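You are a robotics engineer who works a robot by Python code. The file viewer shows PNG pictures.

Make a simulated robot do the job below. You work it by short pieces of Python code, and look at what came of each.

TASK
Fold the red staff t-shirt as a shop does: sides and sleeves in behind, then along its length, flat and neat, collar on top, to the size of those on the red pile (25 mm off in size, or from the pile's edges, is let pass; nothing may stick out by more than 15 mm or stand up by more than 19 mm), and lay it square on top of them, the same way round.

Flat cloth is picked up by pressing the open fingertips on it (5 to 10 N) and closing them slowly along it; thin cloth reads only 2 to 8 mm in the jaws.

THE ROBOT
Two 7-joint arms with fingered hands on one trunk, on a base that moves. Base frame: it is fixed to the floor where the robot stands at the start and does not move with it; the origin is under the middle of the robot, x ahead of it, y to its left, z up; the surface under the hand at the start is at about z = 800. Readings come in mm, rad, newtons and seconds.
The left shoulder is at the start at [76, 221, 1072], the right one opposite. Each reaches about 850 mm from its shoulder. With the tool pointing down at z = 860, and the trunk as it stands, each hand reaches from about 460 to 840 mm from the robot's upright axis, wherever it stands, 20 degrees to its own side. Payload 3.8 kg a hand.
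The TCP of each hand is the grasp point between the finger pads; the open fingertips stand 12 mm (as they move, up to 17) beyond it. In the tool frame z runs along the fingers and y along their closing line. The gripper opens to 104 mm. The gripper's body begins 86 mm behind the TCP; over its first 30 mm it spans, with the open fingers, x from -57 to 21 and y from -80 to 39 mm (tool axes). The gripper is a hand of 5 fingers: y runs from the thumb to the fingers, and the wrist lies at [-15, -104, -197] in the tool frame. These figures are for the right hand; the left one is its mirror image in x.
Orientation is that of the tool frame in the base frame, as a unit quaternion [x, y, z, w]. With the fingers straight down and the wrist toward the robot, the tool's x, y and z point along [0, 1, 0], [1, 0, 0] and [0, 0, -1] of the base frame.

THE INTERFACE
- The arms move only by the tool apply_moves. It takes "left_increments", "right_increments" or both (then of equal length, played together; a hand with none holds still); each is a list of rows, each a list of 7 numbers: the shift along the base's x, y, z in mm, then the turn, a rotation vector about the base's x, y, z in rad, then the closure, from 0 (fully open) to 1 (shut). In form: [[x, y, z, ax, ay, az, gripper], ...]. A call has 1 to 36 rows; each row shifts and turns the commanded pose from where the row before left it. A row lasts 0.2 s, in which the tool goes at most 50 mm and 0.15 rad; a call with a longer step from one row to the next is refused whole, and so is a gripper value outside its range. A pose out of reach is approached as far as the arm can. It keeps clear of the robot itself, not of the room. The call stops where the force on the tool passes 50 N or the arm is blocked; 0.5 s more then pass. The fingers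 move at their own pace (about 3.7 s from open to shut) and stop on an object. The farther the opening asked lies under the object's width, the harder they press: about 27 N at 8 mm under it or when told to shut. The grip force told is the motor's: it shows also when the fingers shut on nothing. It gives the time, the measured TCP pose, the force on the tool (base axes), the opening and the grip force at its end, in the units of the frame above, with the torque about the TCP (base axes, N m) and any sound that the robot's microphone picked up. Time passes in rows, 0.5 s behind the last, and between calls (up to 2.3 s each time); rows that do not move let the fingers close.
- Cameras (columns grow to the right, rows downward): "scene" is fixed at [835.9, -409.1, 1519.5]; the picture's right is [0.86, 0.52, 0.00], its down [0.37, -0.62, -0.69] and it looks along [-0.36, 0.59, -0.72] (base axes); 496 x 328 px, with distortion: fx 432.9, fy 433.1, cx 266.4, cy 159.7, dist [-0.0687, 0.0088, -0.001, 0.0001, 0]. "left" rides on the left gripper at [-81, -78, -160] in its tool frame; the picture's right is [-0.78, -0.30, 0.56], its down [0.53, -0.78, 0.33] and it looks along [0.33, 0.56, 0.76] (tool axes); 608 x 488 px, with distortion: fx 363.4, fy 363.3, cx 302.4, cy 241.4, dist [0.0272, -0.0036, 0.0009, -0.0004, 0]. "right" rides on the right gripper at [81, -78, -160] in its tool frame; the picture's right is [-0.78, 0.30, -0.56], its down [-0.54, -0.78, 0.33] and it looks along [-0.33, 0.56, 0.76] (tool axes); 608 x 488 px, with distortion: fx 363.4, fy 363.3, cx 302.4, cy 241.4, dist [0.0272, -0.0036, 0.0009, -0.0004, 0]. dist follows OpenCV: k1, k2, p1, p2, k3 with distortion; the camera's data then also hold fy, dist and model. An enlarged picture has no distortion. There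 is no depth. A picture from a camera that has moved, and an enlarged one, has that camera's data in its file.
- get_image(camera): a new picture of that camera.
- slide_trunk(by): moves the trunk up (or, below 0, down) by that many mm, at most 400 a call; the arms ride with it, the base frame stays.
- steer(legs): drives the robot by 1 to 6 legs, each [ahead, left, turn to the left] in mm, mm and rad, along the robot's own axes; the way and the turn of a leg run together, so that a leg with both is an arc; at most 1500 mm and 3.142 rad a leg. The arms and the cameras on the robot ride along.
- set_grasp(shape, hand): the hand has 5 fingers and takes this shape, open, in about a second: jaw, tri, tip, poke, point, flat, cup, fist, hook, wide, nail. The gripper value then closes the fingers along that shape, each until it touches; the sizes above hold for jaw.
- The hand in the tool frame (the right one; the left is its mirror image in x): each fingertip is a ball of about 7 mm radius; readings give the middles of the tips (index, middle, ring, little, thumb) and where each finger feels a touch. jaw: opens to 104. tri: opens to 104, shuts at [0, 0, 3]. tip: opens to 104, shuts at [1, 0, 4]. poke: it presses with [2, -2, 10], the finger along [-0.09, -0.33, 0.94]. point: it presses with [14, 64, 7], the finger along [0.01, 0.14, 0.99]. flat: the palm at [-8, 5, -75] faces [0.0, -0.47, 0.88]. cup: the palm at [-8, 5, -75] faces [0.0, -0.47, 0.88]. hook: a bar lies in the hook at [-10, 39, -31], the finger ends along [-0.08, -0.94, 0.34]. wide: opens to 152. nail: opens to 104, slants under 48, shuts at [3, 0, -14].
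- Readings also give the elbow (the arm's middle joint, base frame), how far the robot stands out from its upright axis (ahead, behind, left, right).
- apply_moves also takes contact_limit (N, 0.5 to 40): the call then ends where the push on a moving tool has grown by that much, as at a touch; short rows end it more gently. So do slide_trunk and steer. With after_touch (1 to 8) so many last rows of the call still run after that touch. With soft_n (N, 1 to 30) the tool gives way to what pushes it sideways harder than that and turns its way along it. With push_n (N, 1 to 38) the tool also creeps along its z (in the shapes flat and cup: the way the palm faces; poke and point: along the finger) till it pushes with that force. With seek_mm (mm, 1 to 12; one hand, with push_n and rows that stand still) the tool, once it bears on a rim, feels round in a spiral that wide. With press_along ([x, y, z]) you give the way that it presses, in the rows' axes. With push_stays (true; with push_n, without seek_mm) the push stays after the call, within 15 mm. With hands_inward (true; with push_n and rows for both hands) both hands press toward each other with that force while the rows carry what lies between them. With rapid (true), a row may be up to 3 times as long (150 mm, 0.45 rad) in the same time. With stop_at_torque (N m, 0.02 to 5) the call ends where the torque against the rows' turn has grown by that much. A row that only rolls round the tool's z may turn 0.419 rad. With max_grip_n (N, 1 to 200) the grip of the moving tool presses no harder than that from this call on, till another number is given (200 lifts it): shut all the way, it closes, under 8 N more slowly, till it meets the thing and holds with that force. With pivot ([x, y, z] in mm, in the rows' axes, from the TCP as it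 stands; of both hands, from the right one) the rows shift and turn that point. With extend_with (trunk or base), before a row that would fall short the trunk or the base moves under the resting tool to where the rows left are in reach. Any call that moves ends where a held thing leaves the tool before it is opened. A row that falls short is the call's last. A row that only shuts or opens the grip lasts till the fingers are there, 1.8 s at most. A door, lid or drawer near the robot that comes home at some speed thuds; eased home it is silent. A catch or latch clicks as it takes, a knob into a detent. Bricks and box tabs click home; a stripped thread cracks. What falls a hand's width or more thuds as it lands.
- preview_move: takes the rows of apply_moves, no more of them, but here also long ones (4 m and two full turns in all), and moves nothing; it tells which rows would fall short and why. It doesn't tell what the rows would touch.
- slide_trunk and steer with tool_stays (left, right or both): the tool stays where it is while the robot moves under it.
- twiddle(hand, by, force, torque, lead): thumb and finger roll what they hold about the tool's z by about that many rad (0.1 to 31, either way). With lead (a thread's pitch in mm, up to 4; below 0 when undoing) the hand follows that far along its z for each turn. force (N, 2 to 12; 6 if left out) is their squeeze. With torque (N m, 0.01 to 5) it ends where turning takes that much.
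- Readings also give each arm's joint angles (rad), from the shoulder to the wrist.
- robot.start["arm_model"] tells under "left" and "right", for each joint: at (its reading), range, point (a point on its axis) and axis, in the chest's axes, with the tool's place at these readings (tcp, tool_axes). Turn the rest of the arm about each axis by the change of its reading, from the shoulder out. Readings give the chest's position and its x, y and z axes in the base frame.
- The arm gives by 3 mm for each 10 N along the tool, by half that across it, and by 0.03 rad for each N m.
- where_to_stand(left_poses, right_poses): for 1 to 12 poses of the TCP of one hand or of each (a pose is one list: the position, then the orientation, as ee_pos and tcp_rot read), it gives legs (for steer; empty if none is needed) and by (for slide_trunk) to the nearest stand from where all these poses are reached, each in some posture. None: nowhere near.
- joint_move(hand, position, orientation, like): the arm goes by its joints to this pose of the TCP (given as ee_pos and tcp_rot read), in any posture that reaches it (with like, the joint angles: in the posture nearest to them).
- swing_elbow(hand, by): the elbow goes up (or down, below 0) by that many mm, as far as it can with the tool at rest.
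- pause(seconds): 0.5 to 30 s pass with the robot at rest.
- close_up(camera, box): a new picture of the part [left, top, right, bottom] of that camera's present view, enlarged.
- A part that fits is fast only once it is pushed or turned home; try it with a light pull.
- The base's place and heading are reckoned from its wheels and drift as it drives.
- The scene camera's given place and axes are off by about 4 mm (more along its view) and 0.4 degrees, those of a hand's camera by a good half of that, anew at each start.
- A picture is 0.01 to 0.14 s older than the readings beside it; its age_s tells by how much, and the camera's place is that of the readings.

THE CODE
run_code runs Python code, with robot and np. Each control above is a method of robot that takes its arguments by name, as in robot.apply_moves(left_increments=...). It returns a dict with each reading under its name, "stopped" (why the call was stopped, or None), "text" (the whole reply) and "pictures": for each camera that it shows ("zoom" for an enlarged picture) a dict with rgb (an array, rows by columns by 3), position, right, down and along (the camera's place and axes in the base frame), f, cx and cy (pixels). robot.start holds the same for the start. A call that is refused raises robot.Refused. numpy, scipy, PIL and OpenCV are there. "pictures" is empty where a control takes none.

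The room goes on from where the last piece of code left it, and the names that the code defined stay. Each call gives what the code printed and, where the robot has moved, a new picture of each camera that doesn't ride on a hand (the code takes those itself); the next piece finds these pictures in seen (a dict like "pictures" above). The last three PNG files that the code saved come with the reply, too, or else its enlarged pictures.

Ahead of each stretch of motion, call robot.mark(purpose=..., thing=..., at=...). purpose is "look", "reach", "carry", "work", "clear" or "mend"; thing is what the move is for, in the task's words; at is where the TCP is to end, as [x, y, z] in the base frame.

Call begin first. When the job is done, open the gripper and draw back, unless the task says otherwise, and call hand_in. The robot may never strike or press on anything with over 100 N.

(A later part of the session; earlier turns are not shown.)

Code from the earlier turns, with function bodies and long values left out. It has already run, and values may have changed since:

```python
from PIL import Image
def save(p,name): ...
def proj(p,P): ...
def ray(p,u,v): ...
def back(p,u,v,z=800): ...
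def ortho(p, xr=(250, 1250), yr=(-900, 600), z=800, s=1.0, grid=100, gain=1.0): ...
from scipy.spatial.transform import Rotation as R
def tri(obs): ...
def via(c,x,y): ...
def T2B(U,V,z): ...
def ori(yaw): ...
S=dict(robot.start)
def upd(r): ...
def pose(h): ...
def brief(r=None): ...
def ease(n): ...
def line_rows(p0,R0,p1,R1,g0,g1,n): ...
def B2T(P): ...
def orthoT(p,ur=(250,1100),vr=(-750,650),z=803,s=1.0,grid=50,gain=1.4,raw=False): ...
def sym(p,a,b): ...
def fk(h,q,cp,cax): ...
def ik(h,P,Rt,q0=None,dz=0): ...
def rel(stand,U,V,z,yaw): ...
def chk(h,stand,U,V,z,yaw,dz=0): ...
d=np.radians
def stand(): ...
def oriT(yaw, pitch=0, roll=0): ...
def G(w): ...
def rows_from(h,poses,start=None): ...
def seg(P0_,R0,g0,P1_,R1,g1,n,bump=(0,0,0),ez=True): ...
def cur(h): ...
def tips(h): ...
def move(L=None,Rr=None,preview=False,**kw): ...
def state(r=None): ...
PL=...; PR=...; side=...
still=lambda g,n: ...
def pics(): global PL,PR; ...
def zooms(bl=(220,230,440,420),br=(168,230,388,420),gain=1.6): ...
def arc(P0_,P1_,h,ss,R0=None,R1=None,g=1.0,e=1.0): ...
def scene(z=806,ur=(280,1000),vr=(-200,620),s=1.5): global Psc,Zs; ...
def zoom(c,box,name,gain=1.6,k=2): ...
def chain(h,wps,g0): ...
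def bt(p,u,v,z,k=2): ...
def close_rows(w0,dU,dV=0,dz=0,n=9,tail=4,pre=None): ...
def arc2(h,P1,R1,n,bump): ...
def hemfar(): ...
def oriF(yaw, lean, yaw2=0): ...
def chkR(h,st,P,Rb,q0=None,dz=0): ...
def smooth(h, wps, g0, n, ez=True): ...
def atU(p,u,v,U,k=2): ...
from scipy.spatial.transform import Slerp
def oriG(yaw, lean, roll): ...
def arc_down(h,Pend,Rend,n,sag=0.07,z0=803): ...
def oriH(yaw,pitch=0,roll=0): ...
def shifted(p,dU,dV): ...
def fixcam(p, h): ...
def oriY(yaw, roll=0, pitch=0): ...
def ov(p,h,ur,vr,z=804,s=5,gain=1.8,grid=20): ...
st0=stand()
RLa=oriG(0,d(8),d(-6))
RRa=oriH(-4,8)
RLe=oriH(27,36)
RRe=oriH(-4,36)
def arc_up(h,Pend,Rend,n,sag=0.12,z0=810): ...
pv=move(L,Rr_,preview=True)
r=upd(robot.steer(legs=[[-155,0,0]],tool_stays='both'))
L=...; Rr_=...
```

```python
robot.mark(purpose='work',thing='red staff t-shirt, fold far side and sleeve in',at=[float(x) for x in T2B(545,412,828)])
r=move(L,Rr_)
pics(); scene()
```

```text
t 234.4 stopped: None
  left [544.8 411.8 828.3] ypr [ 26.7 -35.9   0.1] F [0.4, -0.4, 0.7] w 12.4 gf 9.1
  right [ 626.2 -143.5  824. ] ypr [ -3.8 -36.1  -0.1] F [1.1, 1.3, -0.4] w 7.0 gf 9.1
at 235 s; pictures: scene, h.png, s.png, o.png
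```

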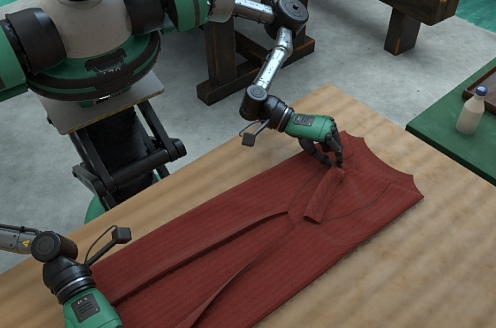

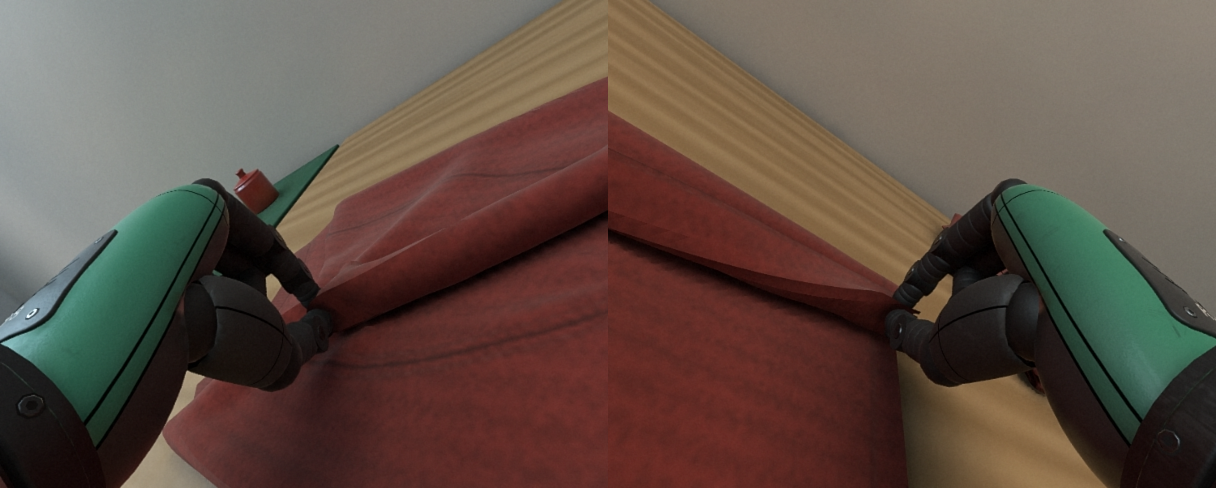

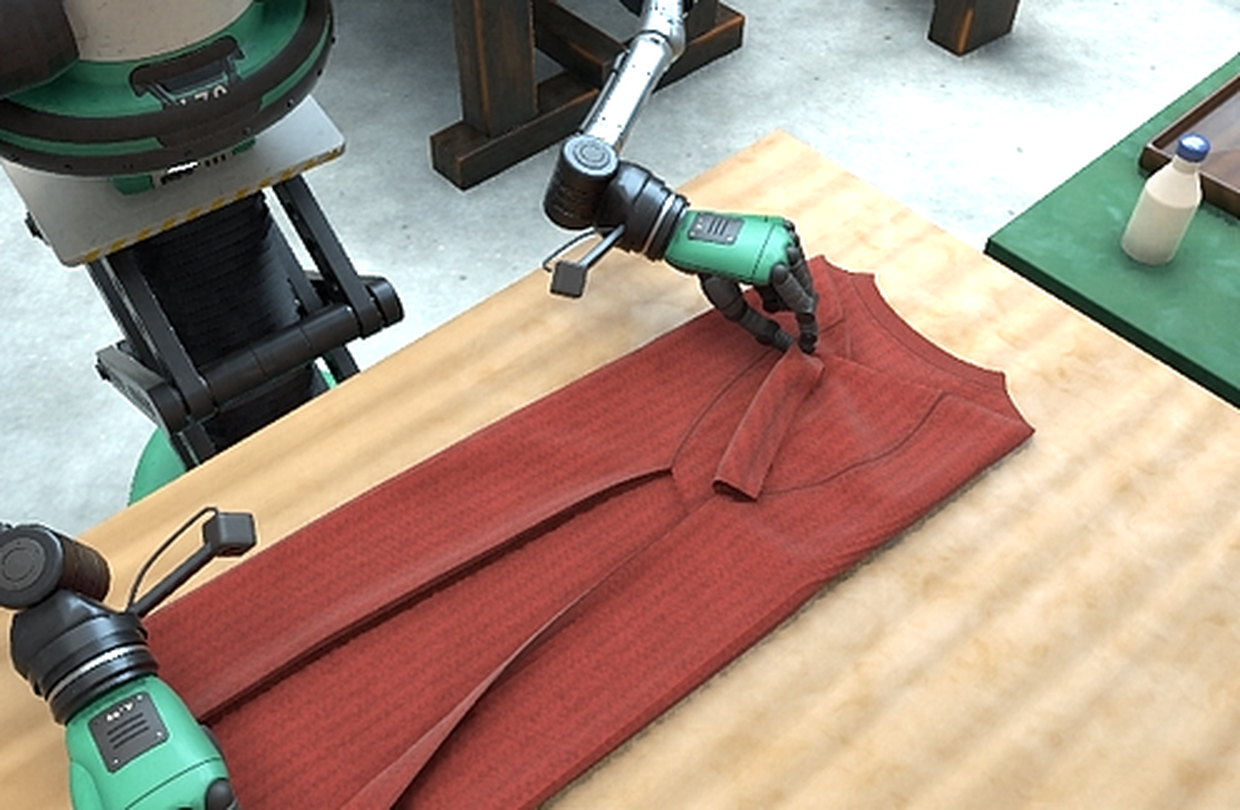

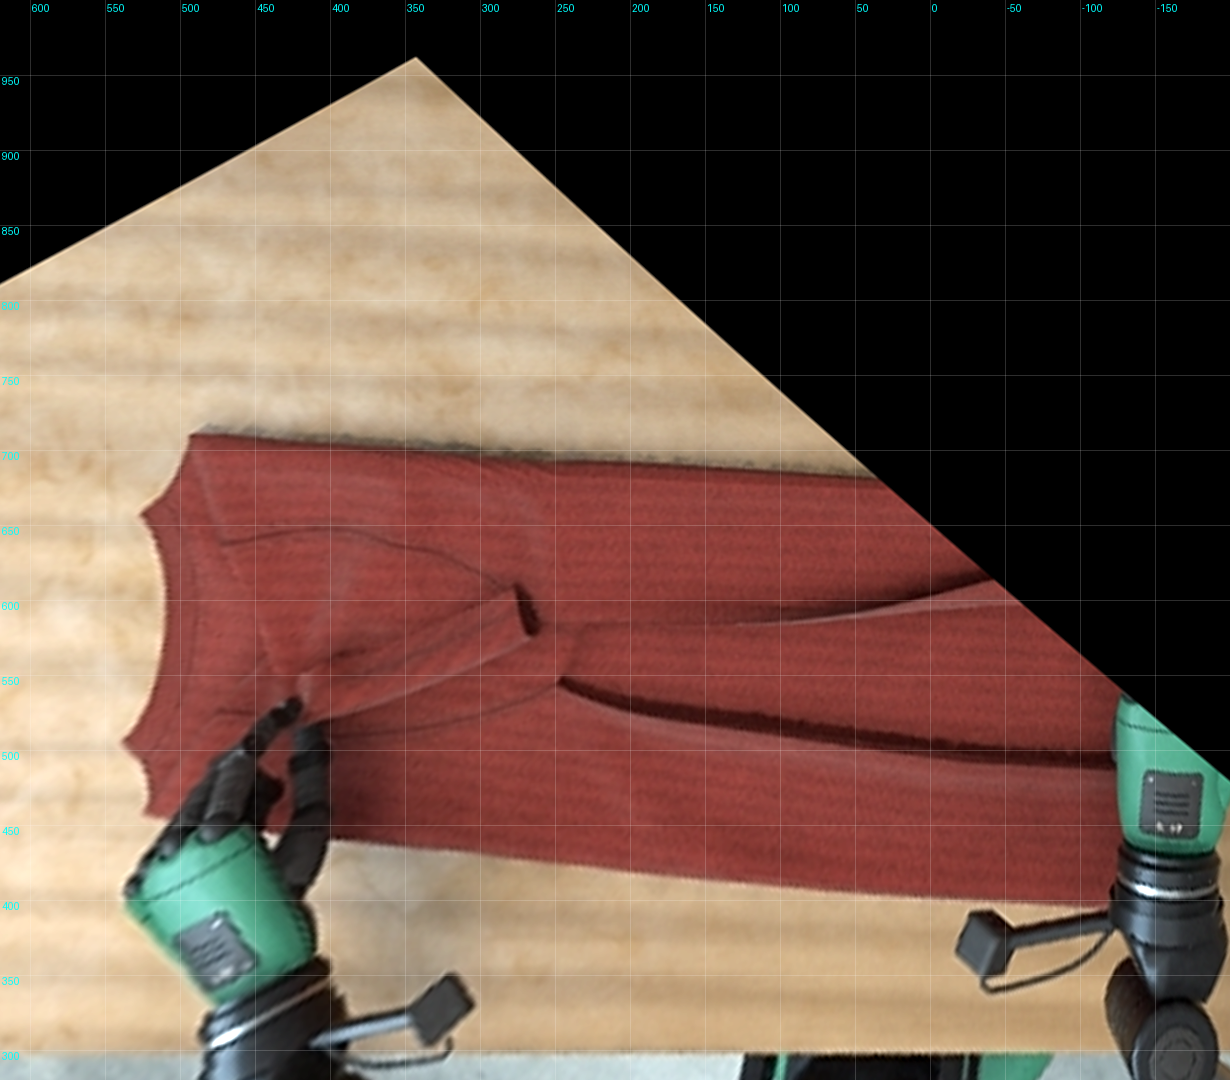

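```python
robot.mark(purpose='clear',thing='red staff t-shirt, far flap',at=[float(x) for x in T2B(535,400,856)])
RL1=oriH(24,20); RR1=oriH(-4,20)
L=chain('left',[((542,410,831),RLe,G(16),3),((538,402,858),RL1,G(36),5,dict(ez=True))],1.0)
Rr_=chain('right',[((622,-143,827),RRe,G(16),3),((620,-143,858),RR1,G(36),5,dict(ez=True))],1.0)
pv=move(L,Rr_,preview=True); print(pv)
if pv.startswith('every'):
    r=move(L,Rr_)
    pics(); scene()
```

```text
every row is in reach
t 237.0 stopped: None
  left [537.8 402.1 857.6] ypr [ 24.1 -20.   -0.2] F [0.2, 0.0, 0.0] w 34.2 gf 0.1
  right [ 620.1 -143.1  857.9] ypr [ -4.1 -19.9  -0. ] F [0.9, 0.5, -0.2] w 34.4 gf 0.1
at 237 s; pictures: scene, h.png, s.png, o.png
```

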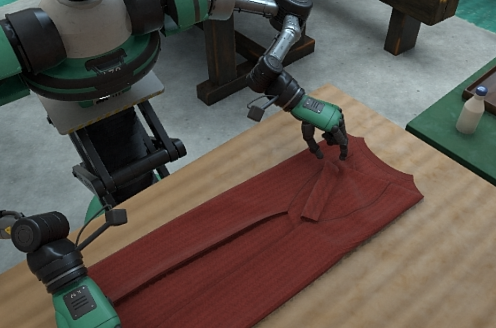

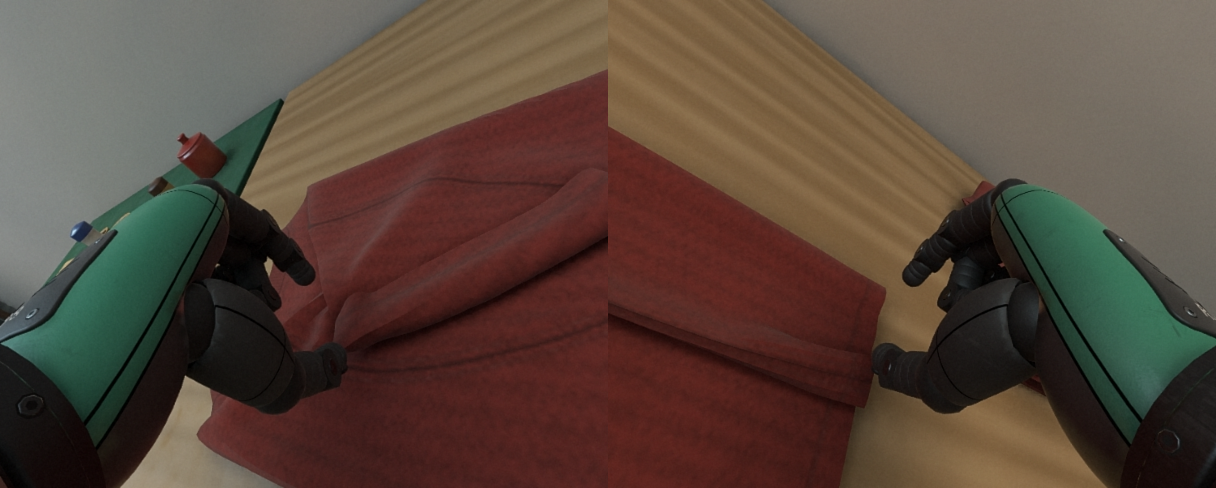

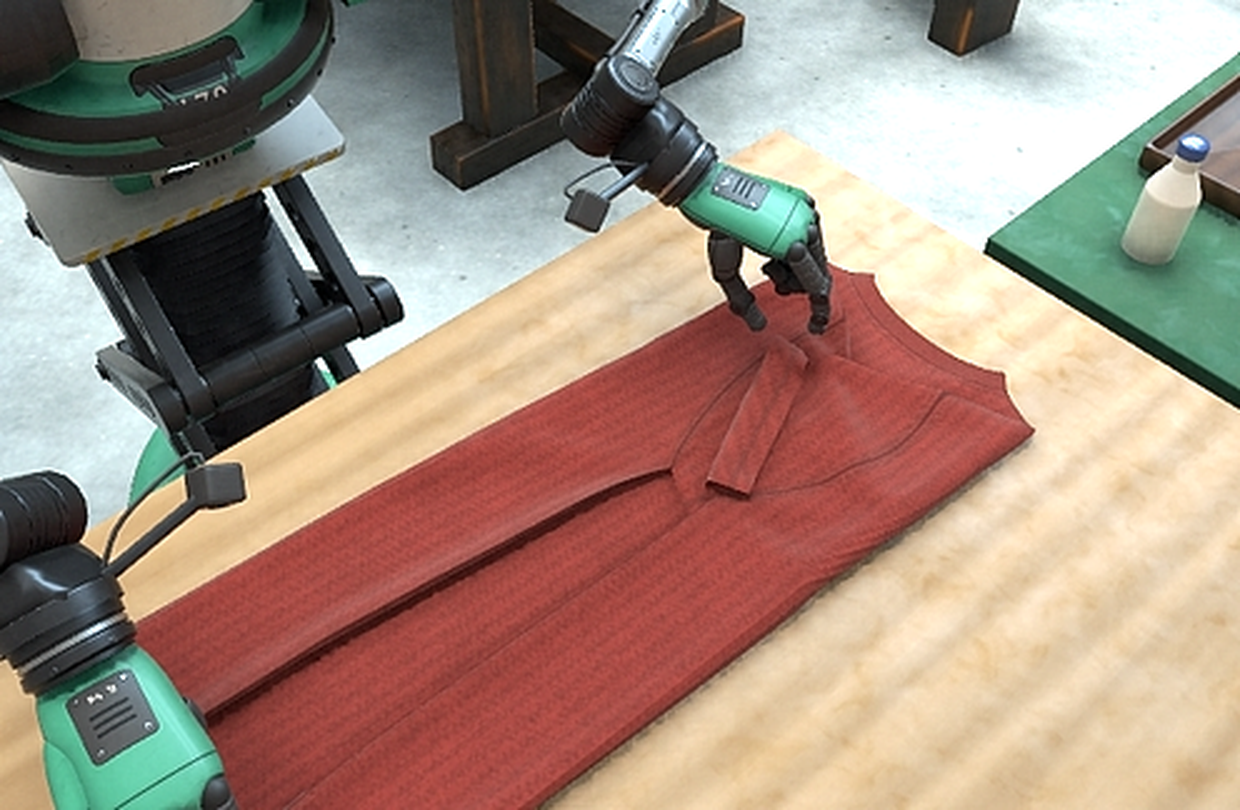

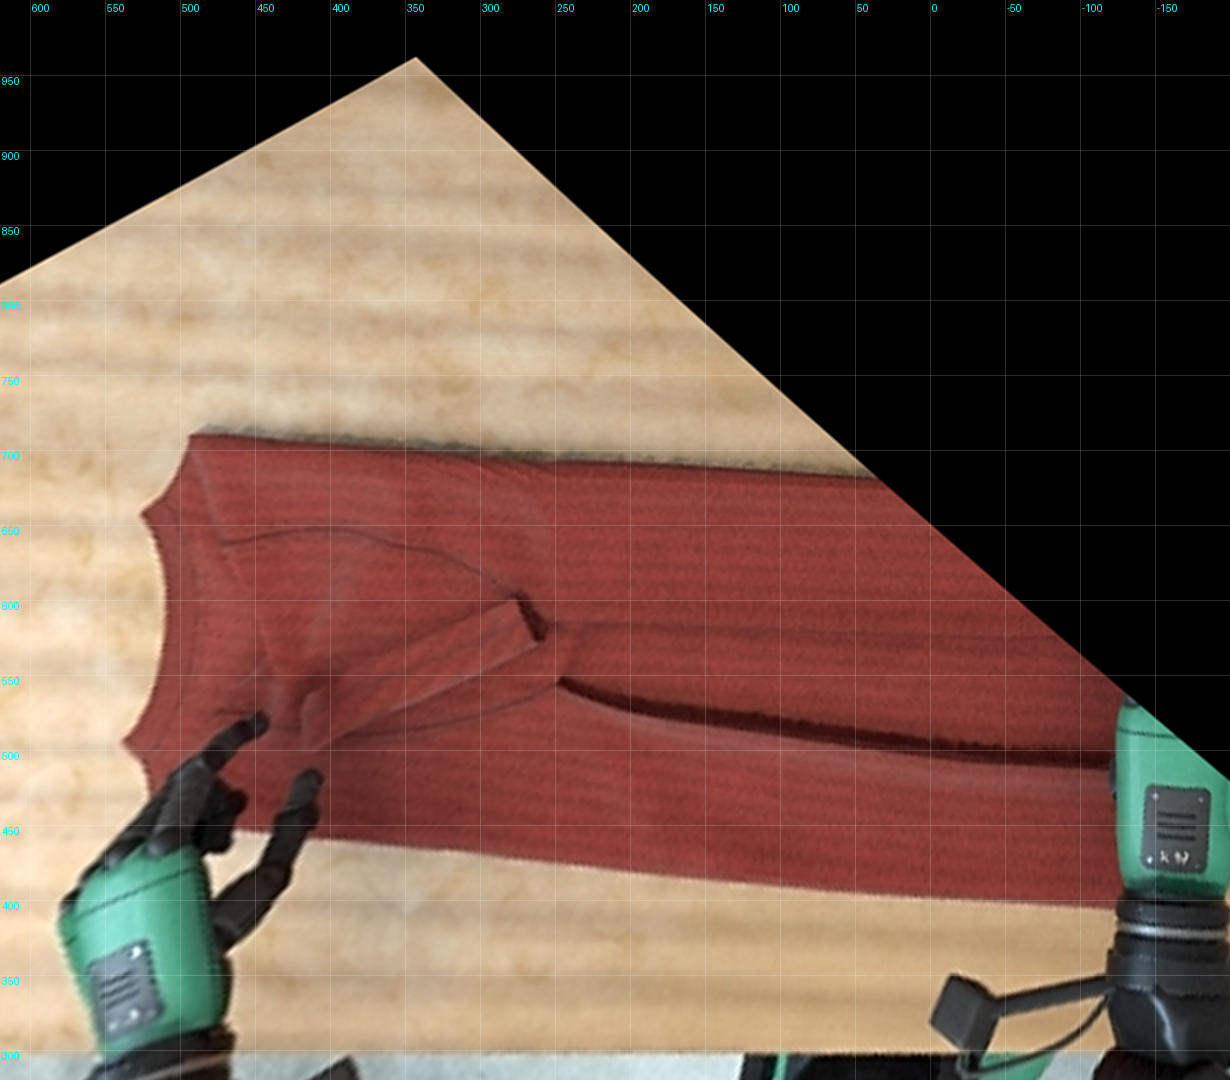

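```python
ZL=robot.close_up(camera='left',box=[280,130,608,400])['pictures']['zoom']
ZR=robot.close_up(camera='right',box=[20,220,340,480])['pictures']['zoom']
side(*[np.clip(x['rgb']*1.6,0,255).astype(np.uint8) for x in(ZL,ZR)]).save('z.png')
ZS=robot.close_up(camera='scene',box=[280,150,400,230])['pictures']['zoom']
Image.fromarray(np.clip(ZS['rgb']*1.4,0,255).astype(np.uint8)).resize((ZS['rgb'].shape[1]*2,ZS['rgb'].shape[0]*2),Image.LANCZOS).save('s.png')
a=orthoT(fixcam(PL,'left'),ur=(440,740),vr=(220,520),z=818,s=2,grid=20,gain=2); b=orthoT(fixcam(PR,'right'),ur=(440,740),vr=(-200,100),z=806,s=2,grid=20,gain=2)
side(np.array(a),np.array(b)).save('o.png'); print(ZL['rgb'].shape,ZS['rgb'].shape)
```

```text
(486, 608, 3) (324, 496, 3)
at 237 s; pictures: z.png, s.png, o.png
```

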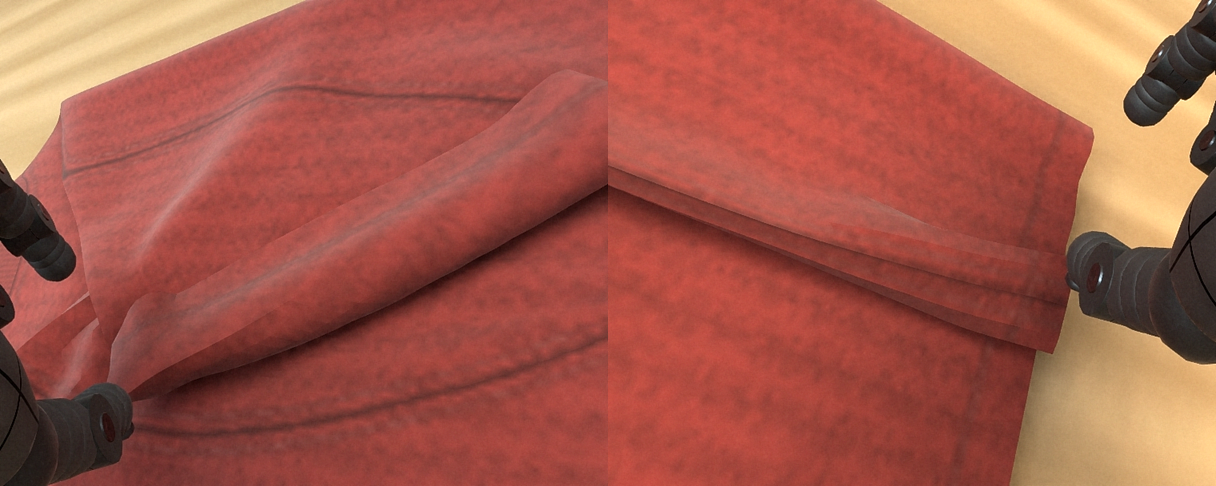

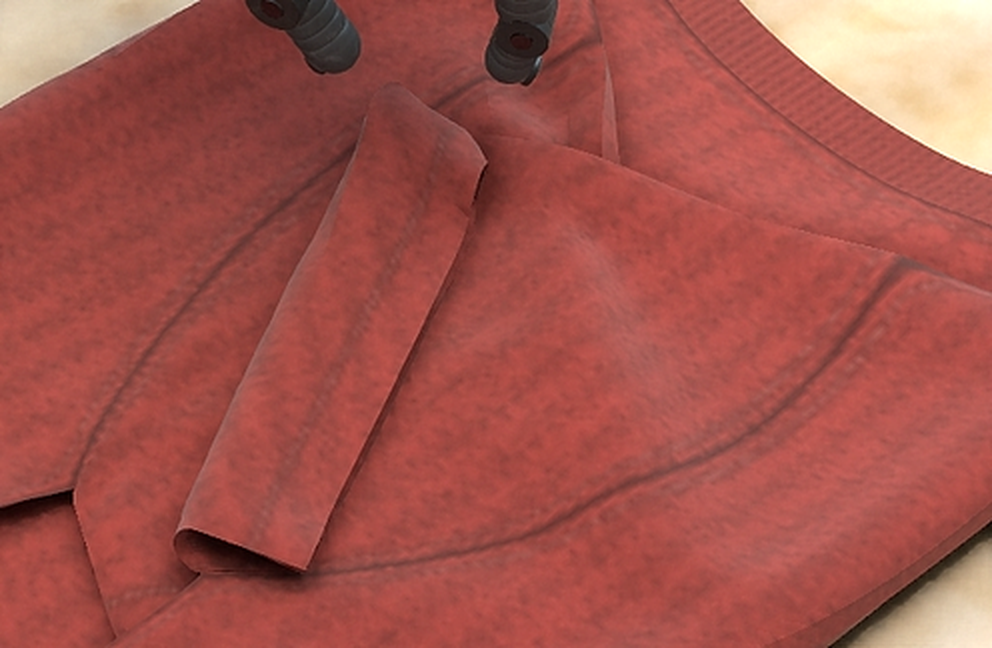

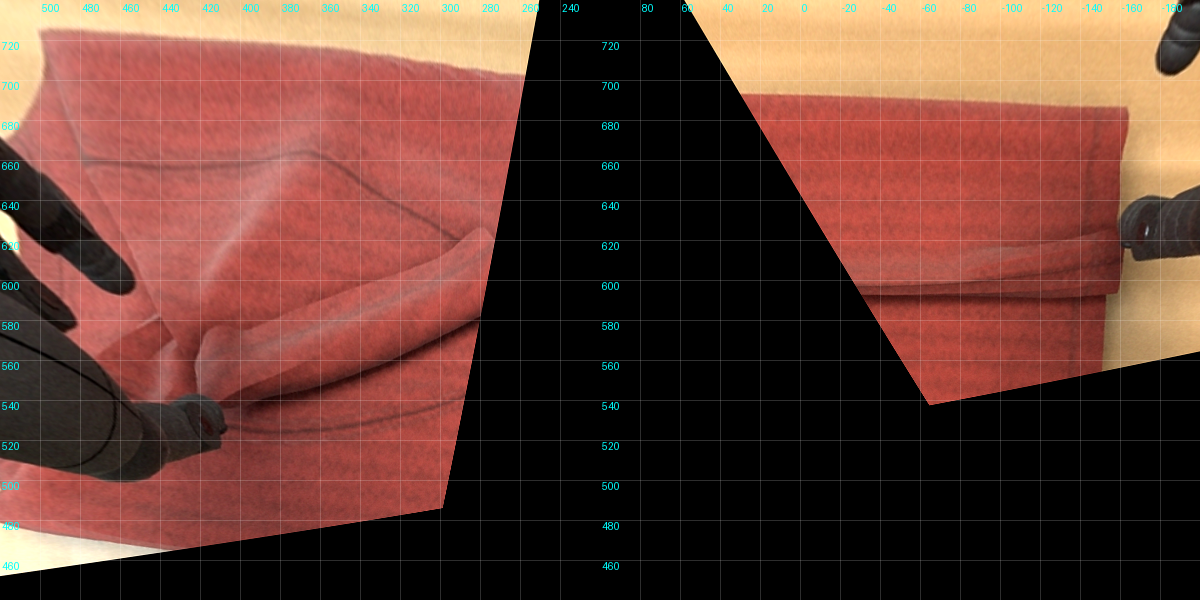

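```python
tl=tips('left'); print(tl[[0,4]])
print('scene index',bt(ZS,514,62,tl[0][2]),'thumb',bt(ZS,335,52,tl[4][2]))
ZLf=fixcam(ZL,'left')
for nm,(a,b) in dict(shoulder_seam=((900,260),(66,174)),).items():
    for z in(808,812,816): print(nm,z,bt(ZS,*a,z),bt(ZLf,*b,z,1))
Image.fromarray(np.clip(ZL['rgb'][200:460,40:340]*1.7,0,255).astype(np.uint8)).resize((1200,1040),Image.LANCZOS).save('z.png')
```

```text
[[560.77512927 412.39218005 862.32728682]
 [516.69914863 392.5678728  845.11784834]]
scene index [550.7 402.8 862.3] thumb [506.4 383.7 845.1]
shoulder_seam 808 [638.8 469.5 808. ] [671.8 488.3 808. ]
shoulder_seam 812 [640.4 466.1 812. ] [666.8 483.4 812. ]
shoulder_seam 816 [642.  462.6 816. ] [661.7 478.5 816. ]
at 237 s; pictures: z.png
```

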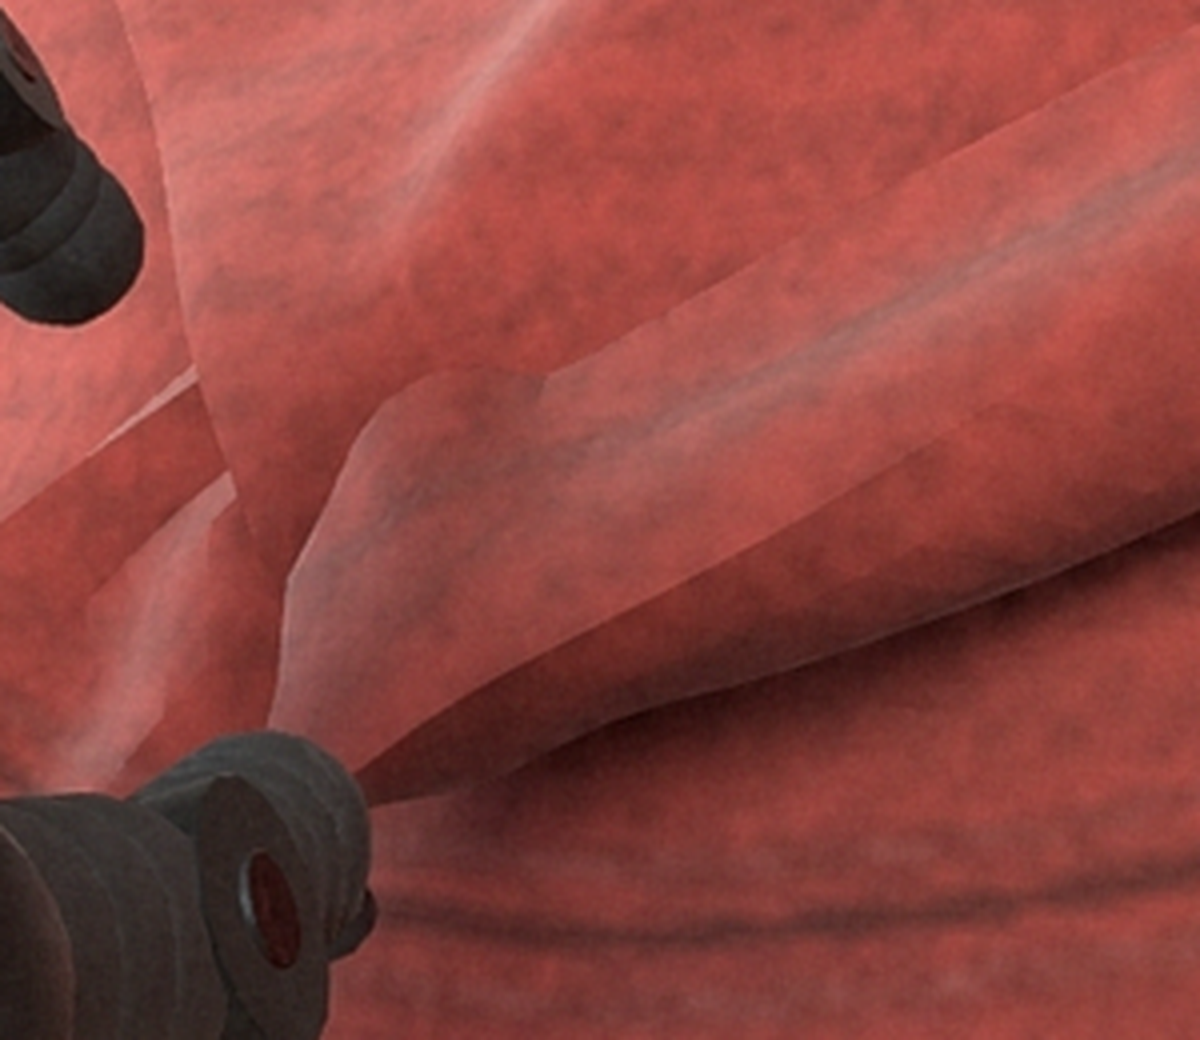

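```python
ZSs=shifted(ZS,10.2,9.3)
def T3(*obs):
    X,e=tri(list(obs)); return np.round(B2T(X),1),np.round(e,1)
print('cuff tip',T3((ZSs,487/2,163/2),(ZLf,150,292)))
print('cuff tip b',T3((ZSs,468/2,132/2),(ZLf,112,345)))
print('notch',T3((ZSs,472/2,205/2),(ZLf,176,294)))
print('cuff lower corner',T3((ZSs,306/2,570/2),(ZLf,558,70)))
print('shoulder seam',T3((ZSs,900/2,260/2),(ZLf,66,174)))
print('seam mid',T3((ZSs,735/2,442/2),(ZLf,285,89)))
for nm,(u,v) in dict(bend_top=(385,85),bend_low=(180,535),tip=(487,163),edge_mid=(400,375),low=(306,570),armpit=(200,574)).items():
    print(nm,[bt(ZSs,u,v,z)[:2] for z in(812,820,828)])
```

```text
cuff tip (array([566.1, 399. , 834.3]), array([2., 2.]))
cuff tip b (array([550.8, 412. , 828.4]), array([0.9, 0.9]))
notch (array([568.7, 392.8, 826.2]), array([0.6, 0.6]))
cuff lower corner (array([620.5, 278.2, 822.8]), array([1.7, 1.7]))
shoulder seam (array([653.7, 469.3, 821.5]), array([1.6, 1.6]))
seam mid (array([665.7, 372. , 822.6]), array([11.3, 11.3]))
bend_top [array([514.5, 419.8]), array([519.2, 413.6]), array([523.9, 407.3])]
bend_low [array([587.1, 266.8]), array([590.9, 262.3]), array([594.8, 257.8])]
tip [array([553.5, 418.9]), array([557.7, 412.7]), array([562. , 406.5])]
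edge_mid [array([588.6, 345.9]), array([592.5, 340.5]), array([596.3, 335.1])]
low [array([615.4, 282.7]), array([619., 278.]), array([622.5, 273.3])]
armpit [array([598.8, 262.1]), array([602.6, 257.7]), array([606.3, 253.2])]
at 237 s; pictures: none, as the robot has not moved
```

```python
Rc=oriH(-65.3,0)
robot.mark(purpose='reach',thing='red staff t-shirt, turned-back cuff of the far sleeve',at=[float(x) for x in T2B(583.5,340.5,842)])
L=chain('left',[((583.5,340.5,842),Rc,G(99),15,dict(ez=True,bump=(0,0,14)))],G(36))
pv=move(L,preview=True); print(pv)
if pv.startswith('every'):
    r=move(L); print(tips('left')[[0,4]],S['left_joint angles'])
    PL0=PL
    pics(); scene(ur=(400,760),vr=(200,560),s=3,z=820)
    ov(PL,'left',(480,700),(230,450),z=824,s=4).save('z.png')
```

```text
every row is in reach
t 240.4 stopped: None
  left [584.1 340.1 841.9] ypr [-65.1   0.    0. ] F [-0.2, 0.2, 0.3] w 96.7 gf 0.0
  right [ 620.4 -143.1  857.5] ypr [ -4.1 -19.9  -0. ] F [0.7, 0.4, -0.3] w 34.6 gf 0.1
[[607.1960899  289.11441704 838.6       ]
 [560.46466209 391.67149214 839.7       ]] [1.171, 0.941, -0.792, 1.541, 1.59, -1.271, -0.665]
at 240 s; pictures: scene, s.png, o.png, z.png
```

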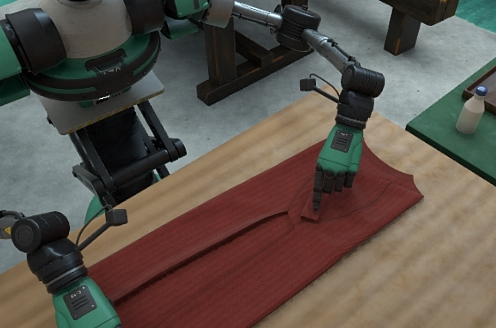

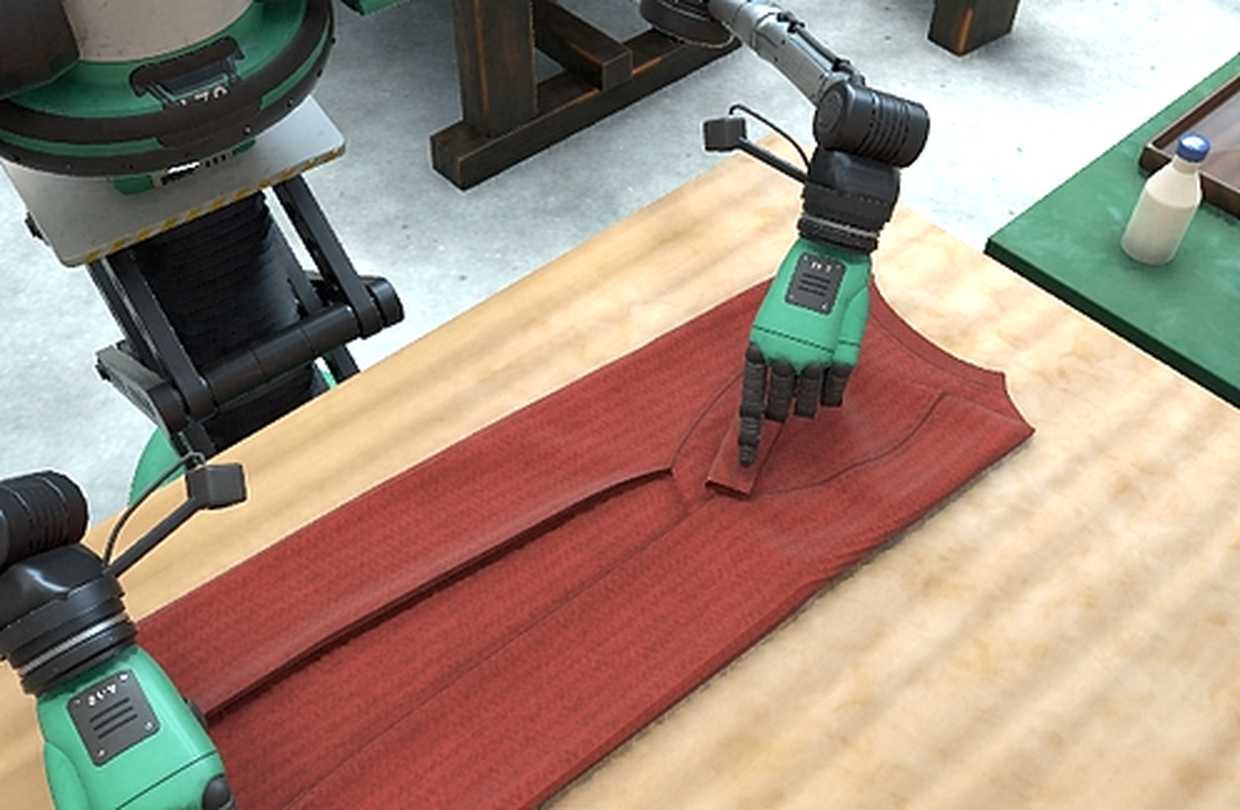

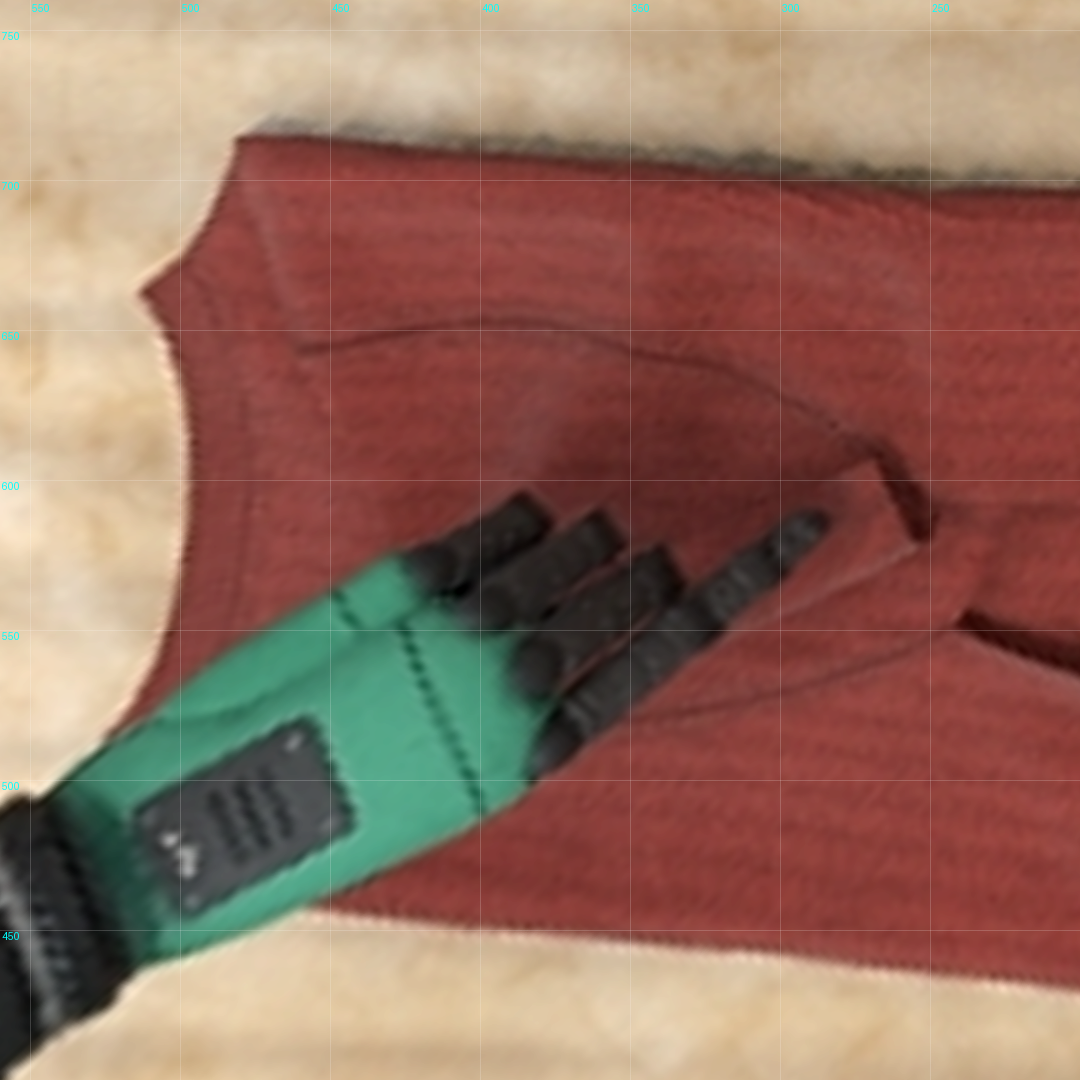

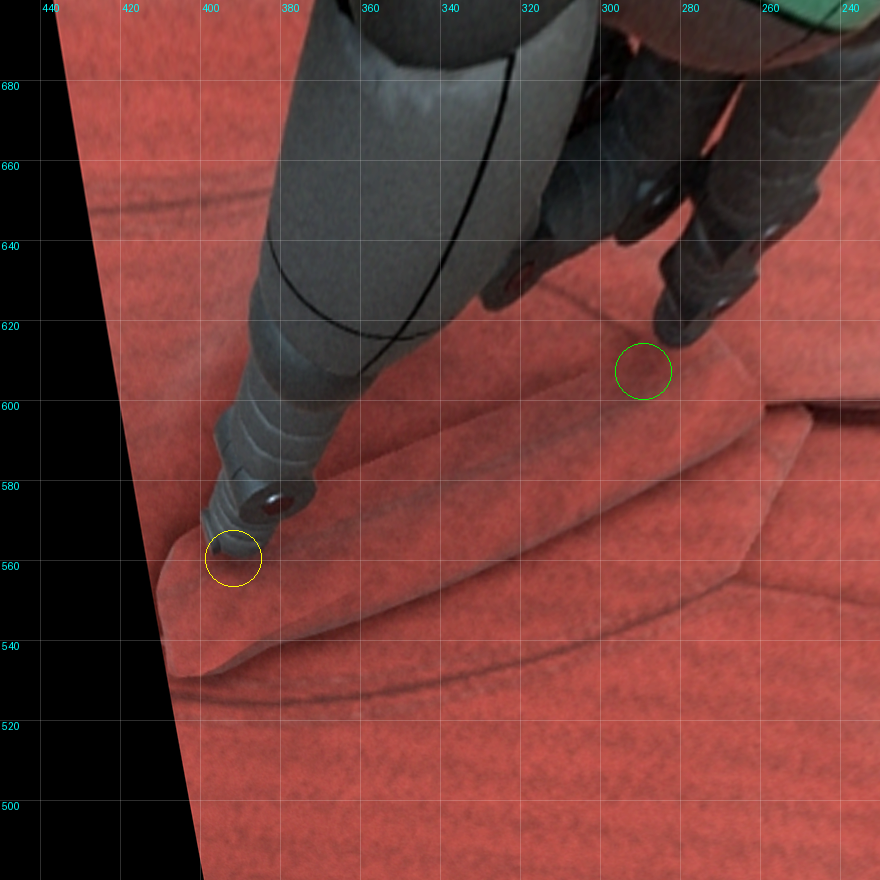

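```python
Rc=oriH(-67.5,0); e=np.array([0.905,0.425,0])
P0=np.array([584,340.5,822.5])
robot.mark(purpose='work',thing='red staff t-shirt, stroke the far cuff flat',at=[float(x) for x in T2B(*(P0-54*e))])
L=chain('left',[(P0,Rc,G(99),4,dict(ez=True)),(P0-26*e,Rc,G(99),6,dict(ez=True))],G(99))
r=move(L); print(tips('left')[[0,4]])
pics(); scene(ur=(400,760),vr=(200,560),s=3,z=820)
ov(PL,'left',(460,680),(230,450),z=820,s=4).save('z.png')
```

```text
t 242.6 stopped: None
  left [560.8 329.8 823. ] ypr [-67.6  -0.    0.1] F [-0.4, 0.1, 0.1] w 96.8 gf 0.1
  right [ 620.1 -143.1  857.7] ypr [ -4.1 -20.   -0.1] F [0.8, 0.6, -0.1] w 34.6 gf 0.0
[[581.76212661 277.85849797 819.70393584]
 [539.38074316 382.2884602  820.79541412]]
at 243 s; pictures: scene, s.png, o.png, z.png
```

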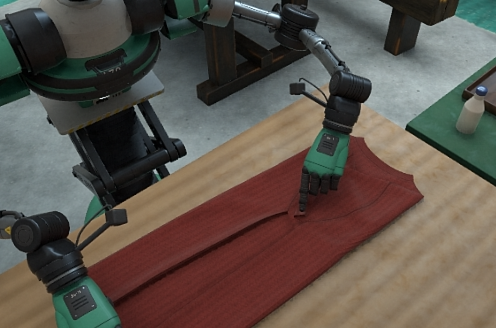

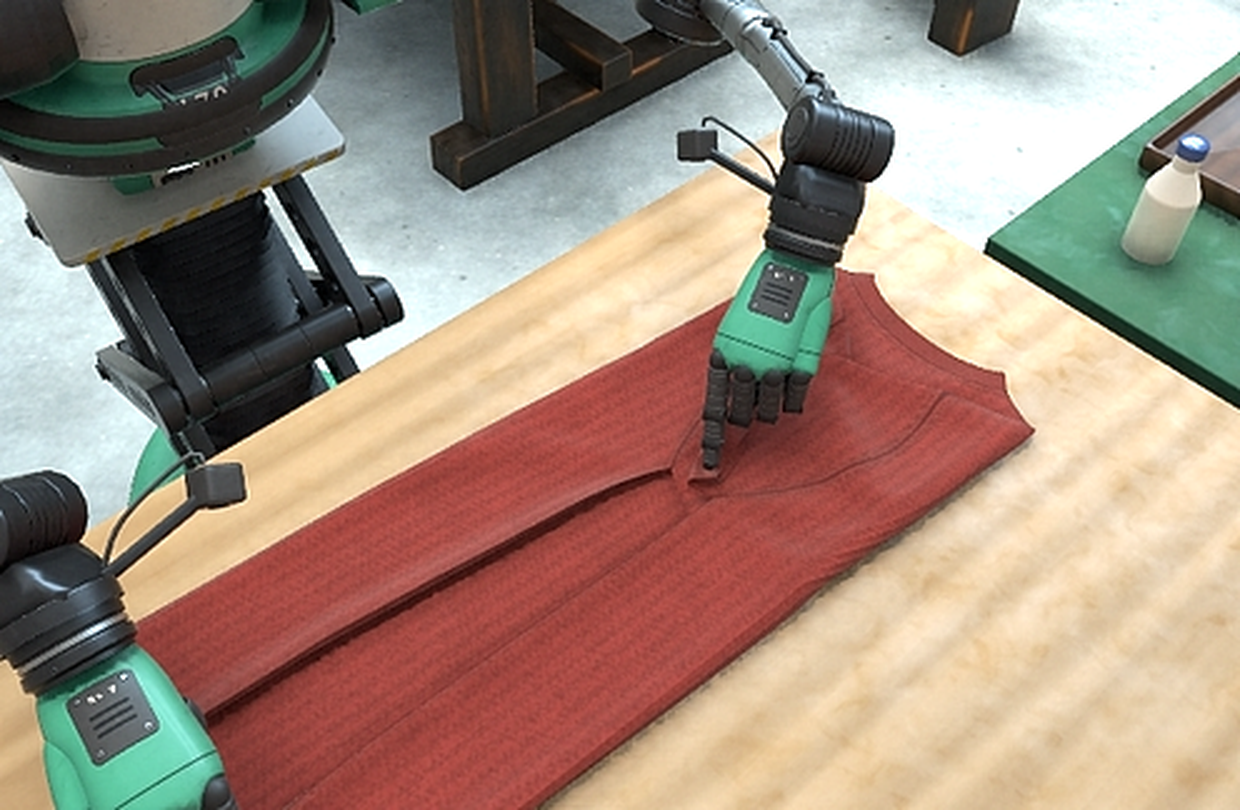

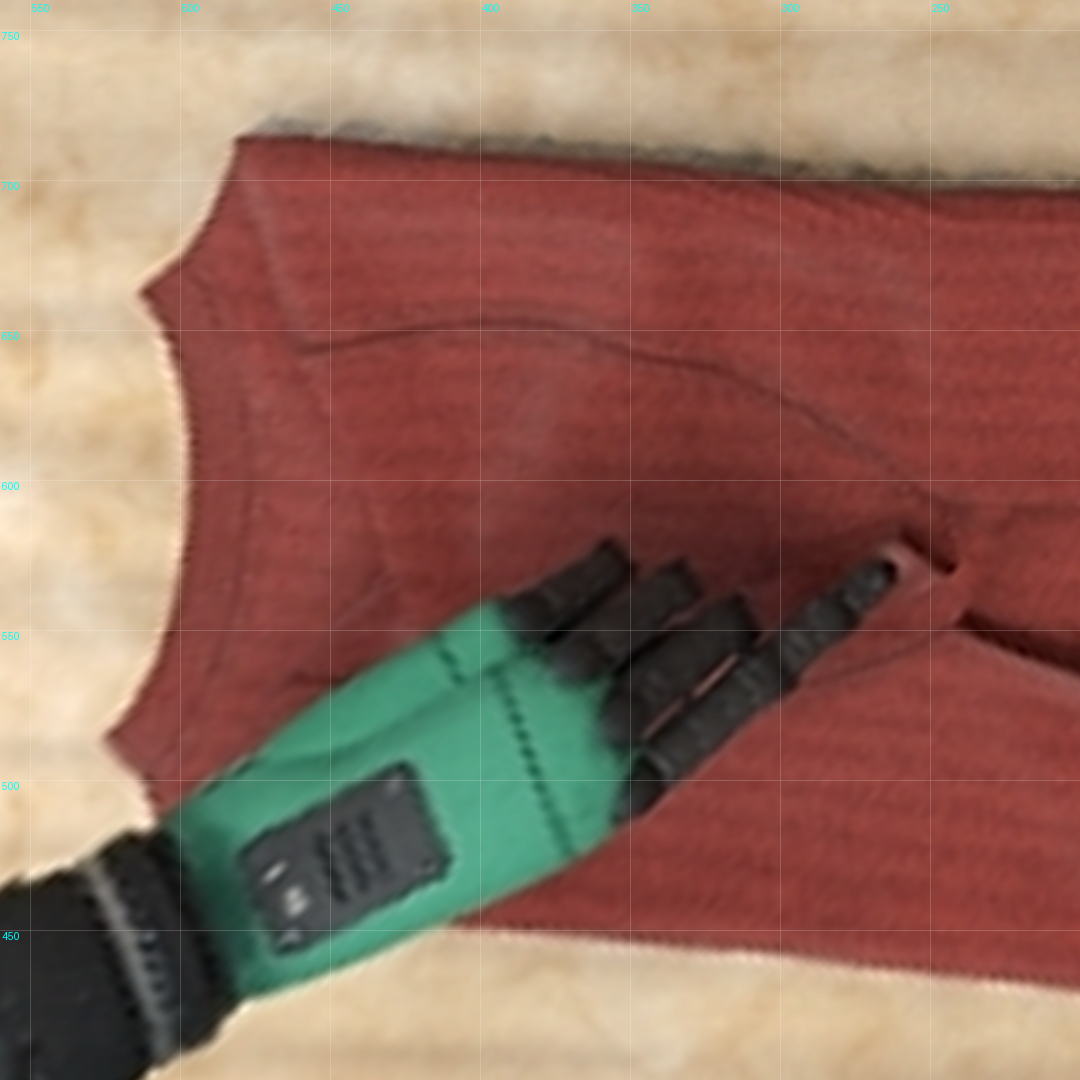

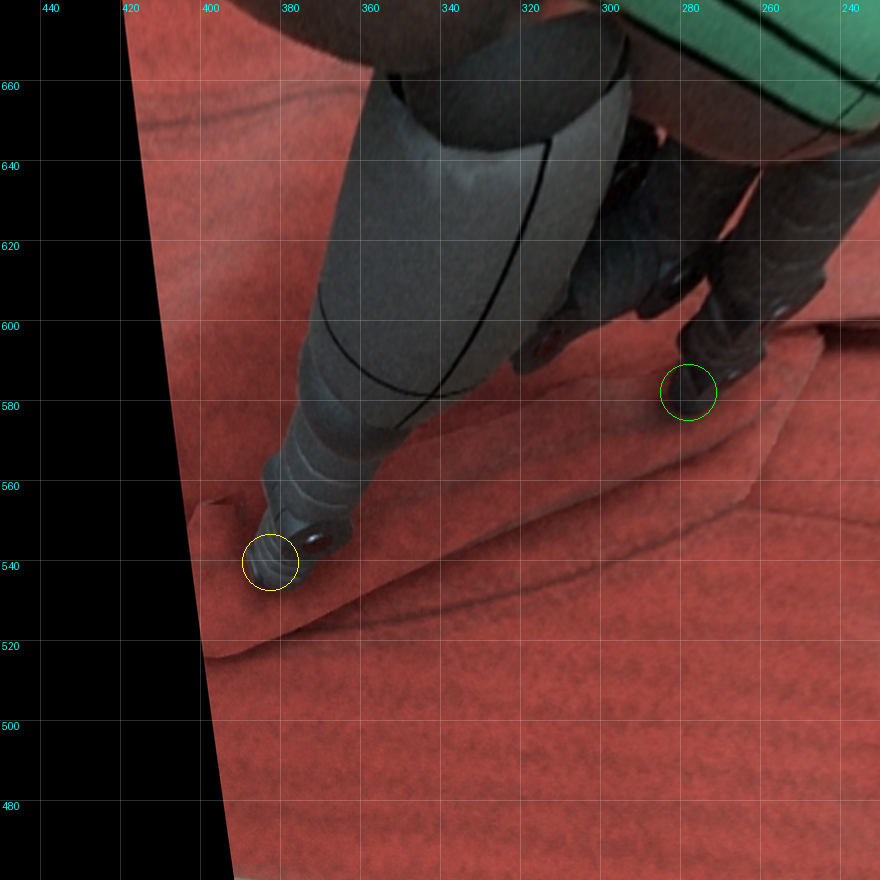

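```python
L=chain('left',[(P0-58*e+[0,0,-2],Rc,G(99),7,dict(ez=True))],G(99))
r=move(L); print(tips('left')[[0,4]])
pics(); scene(ur=(400,760),vr=(200,560),s=3,z=820)
ov(PL,'left',(440,660),(210,430),z=816,s=4).save('z.png')
```

```text
t 244.5 stopped: None
  left [530.8 316.1 820.6] ypr [-67.6  -0.1   0.1] F [-0.3, -0.1, 0.1] w 96.8 gf 0.0
  right [ 620.1 -143.2  857.6] ypr [ -4.1 -20.   -0.1] F [0.9, 0.7, -0.2] w 34.6 gf 0.0
[[551.69121529 264.1314402  817.41588127]
 [509.30937364 368.56332781 818.28210741]]
at 245 s; pictures: scene, s.png, o.png, z.png
```

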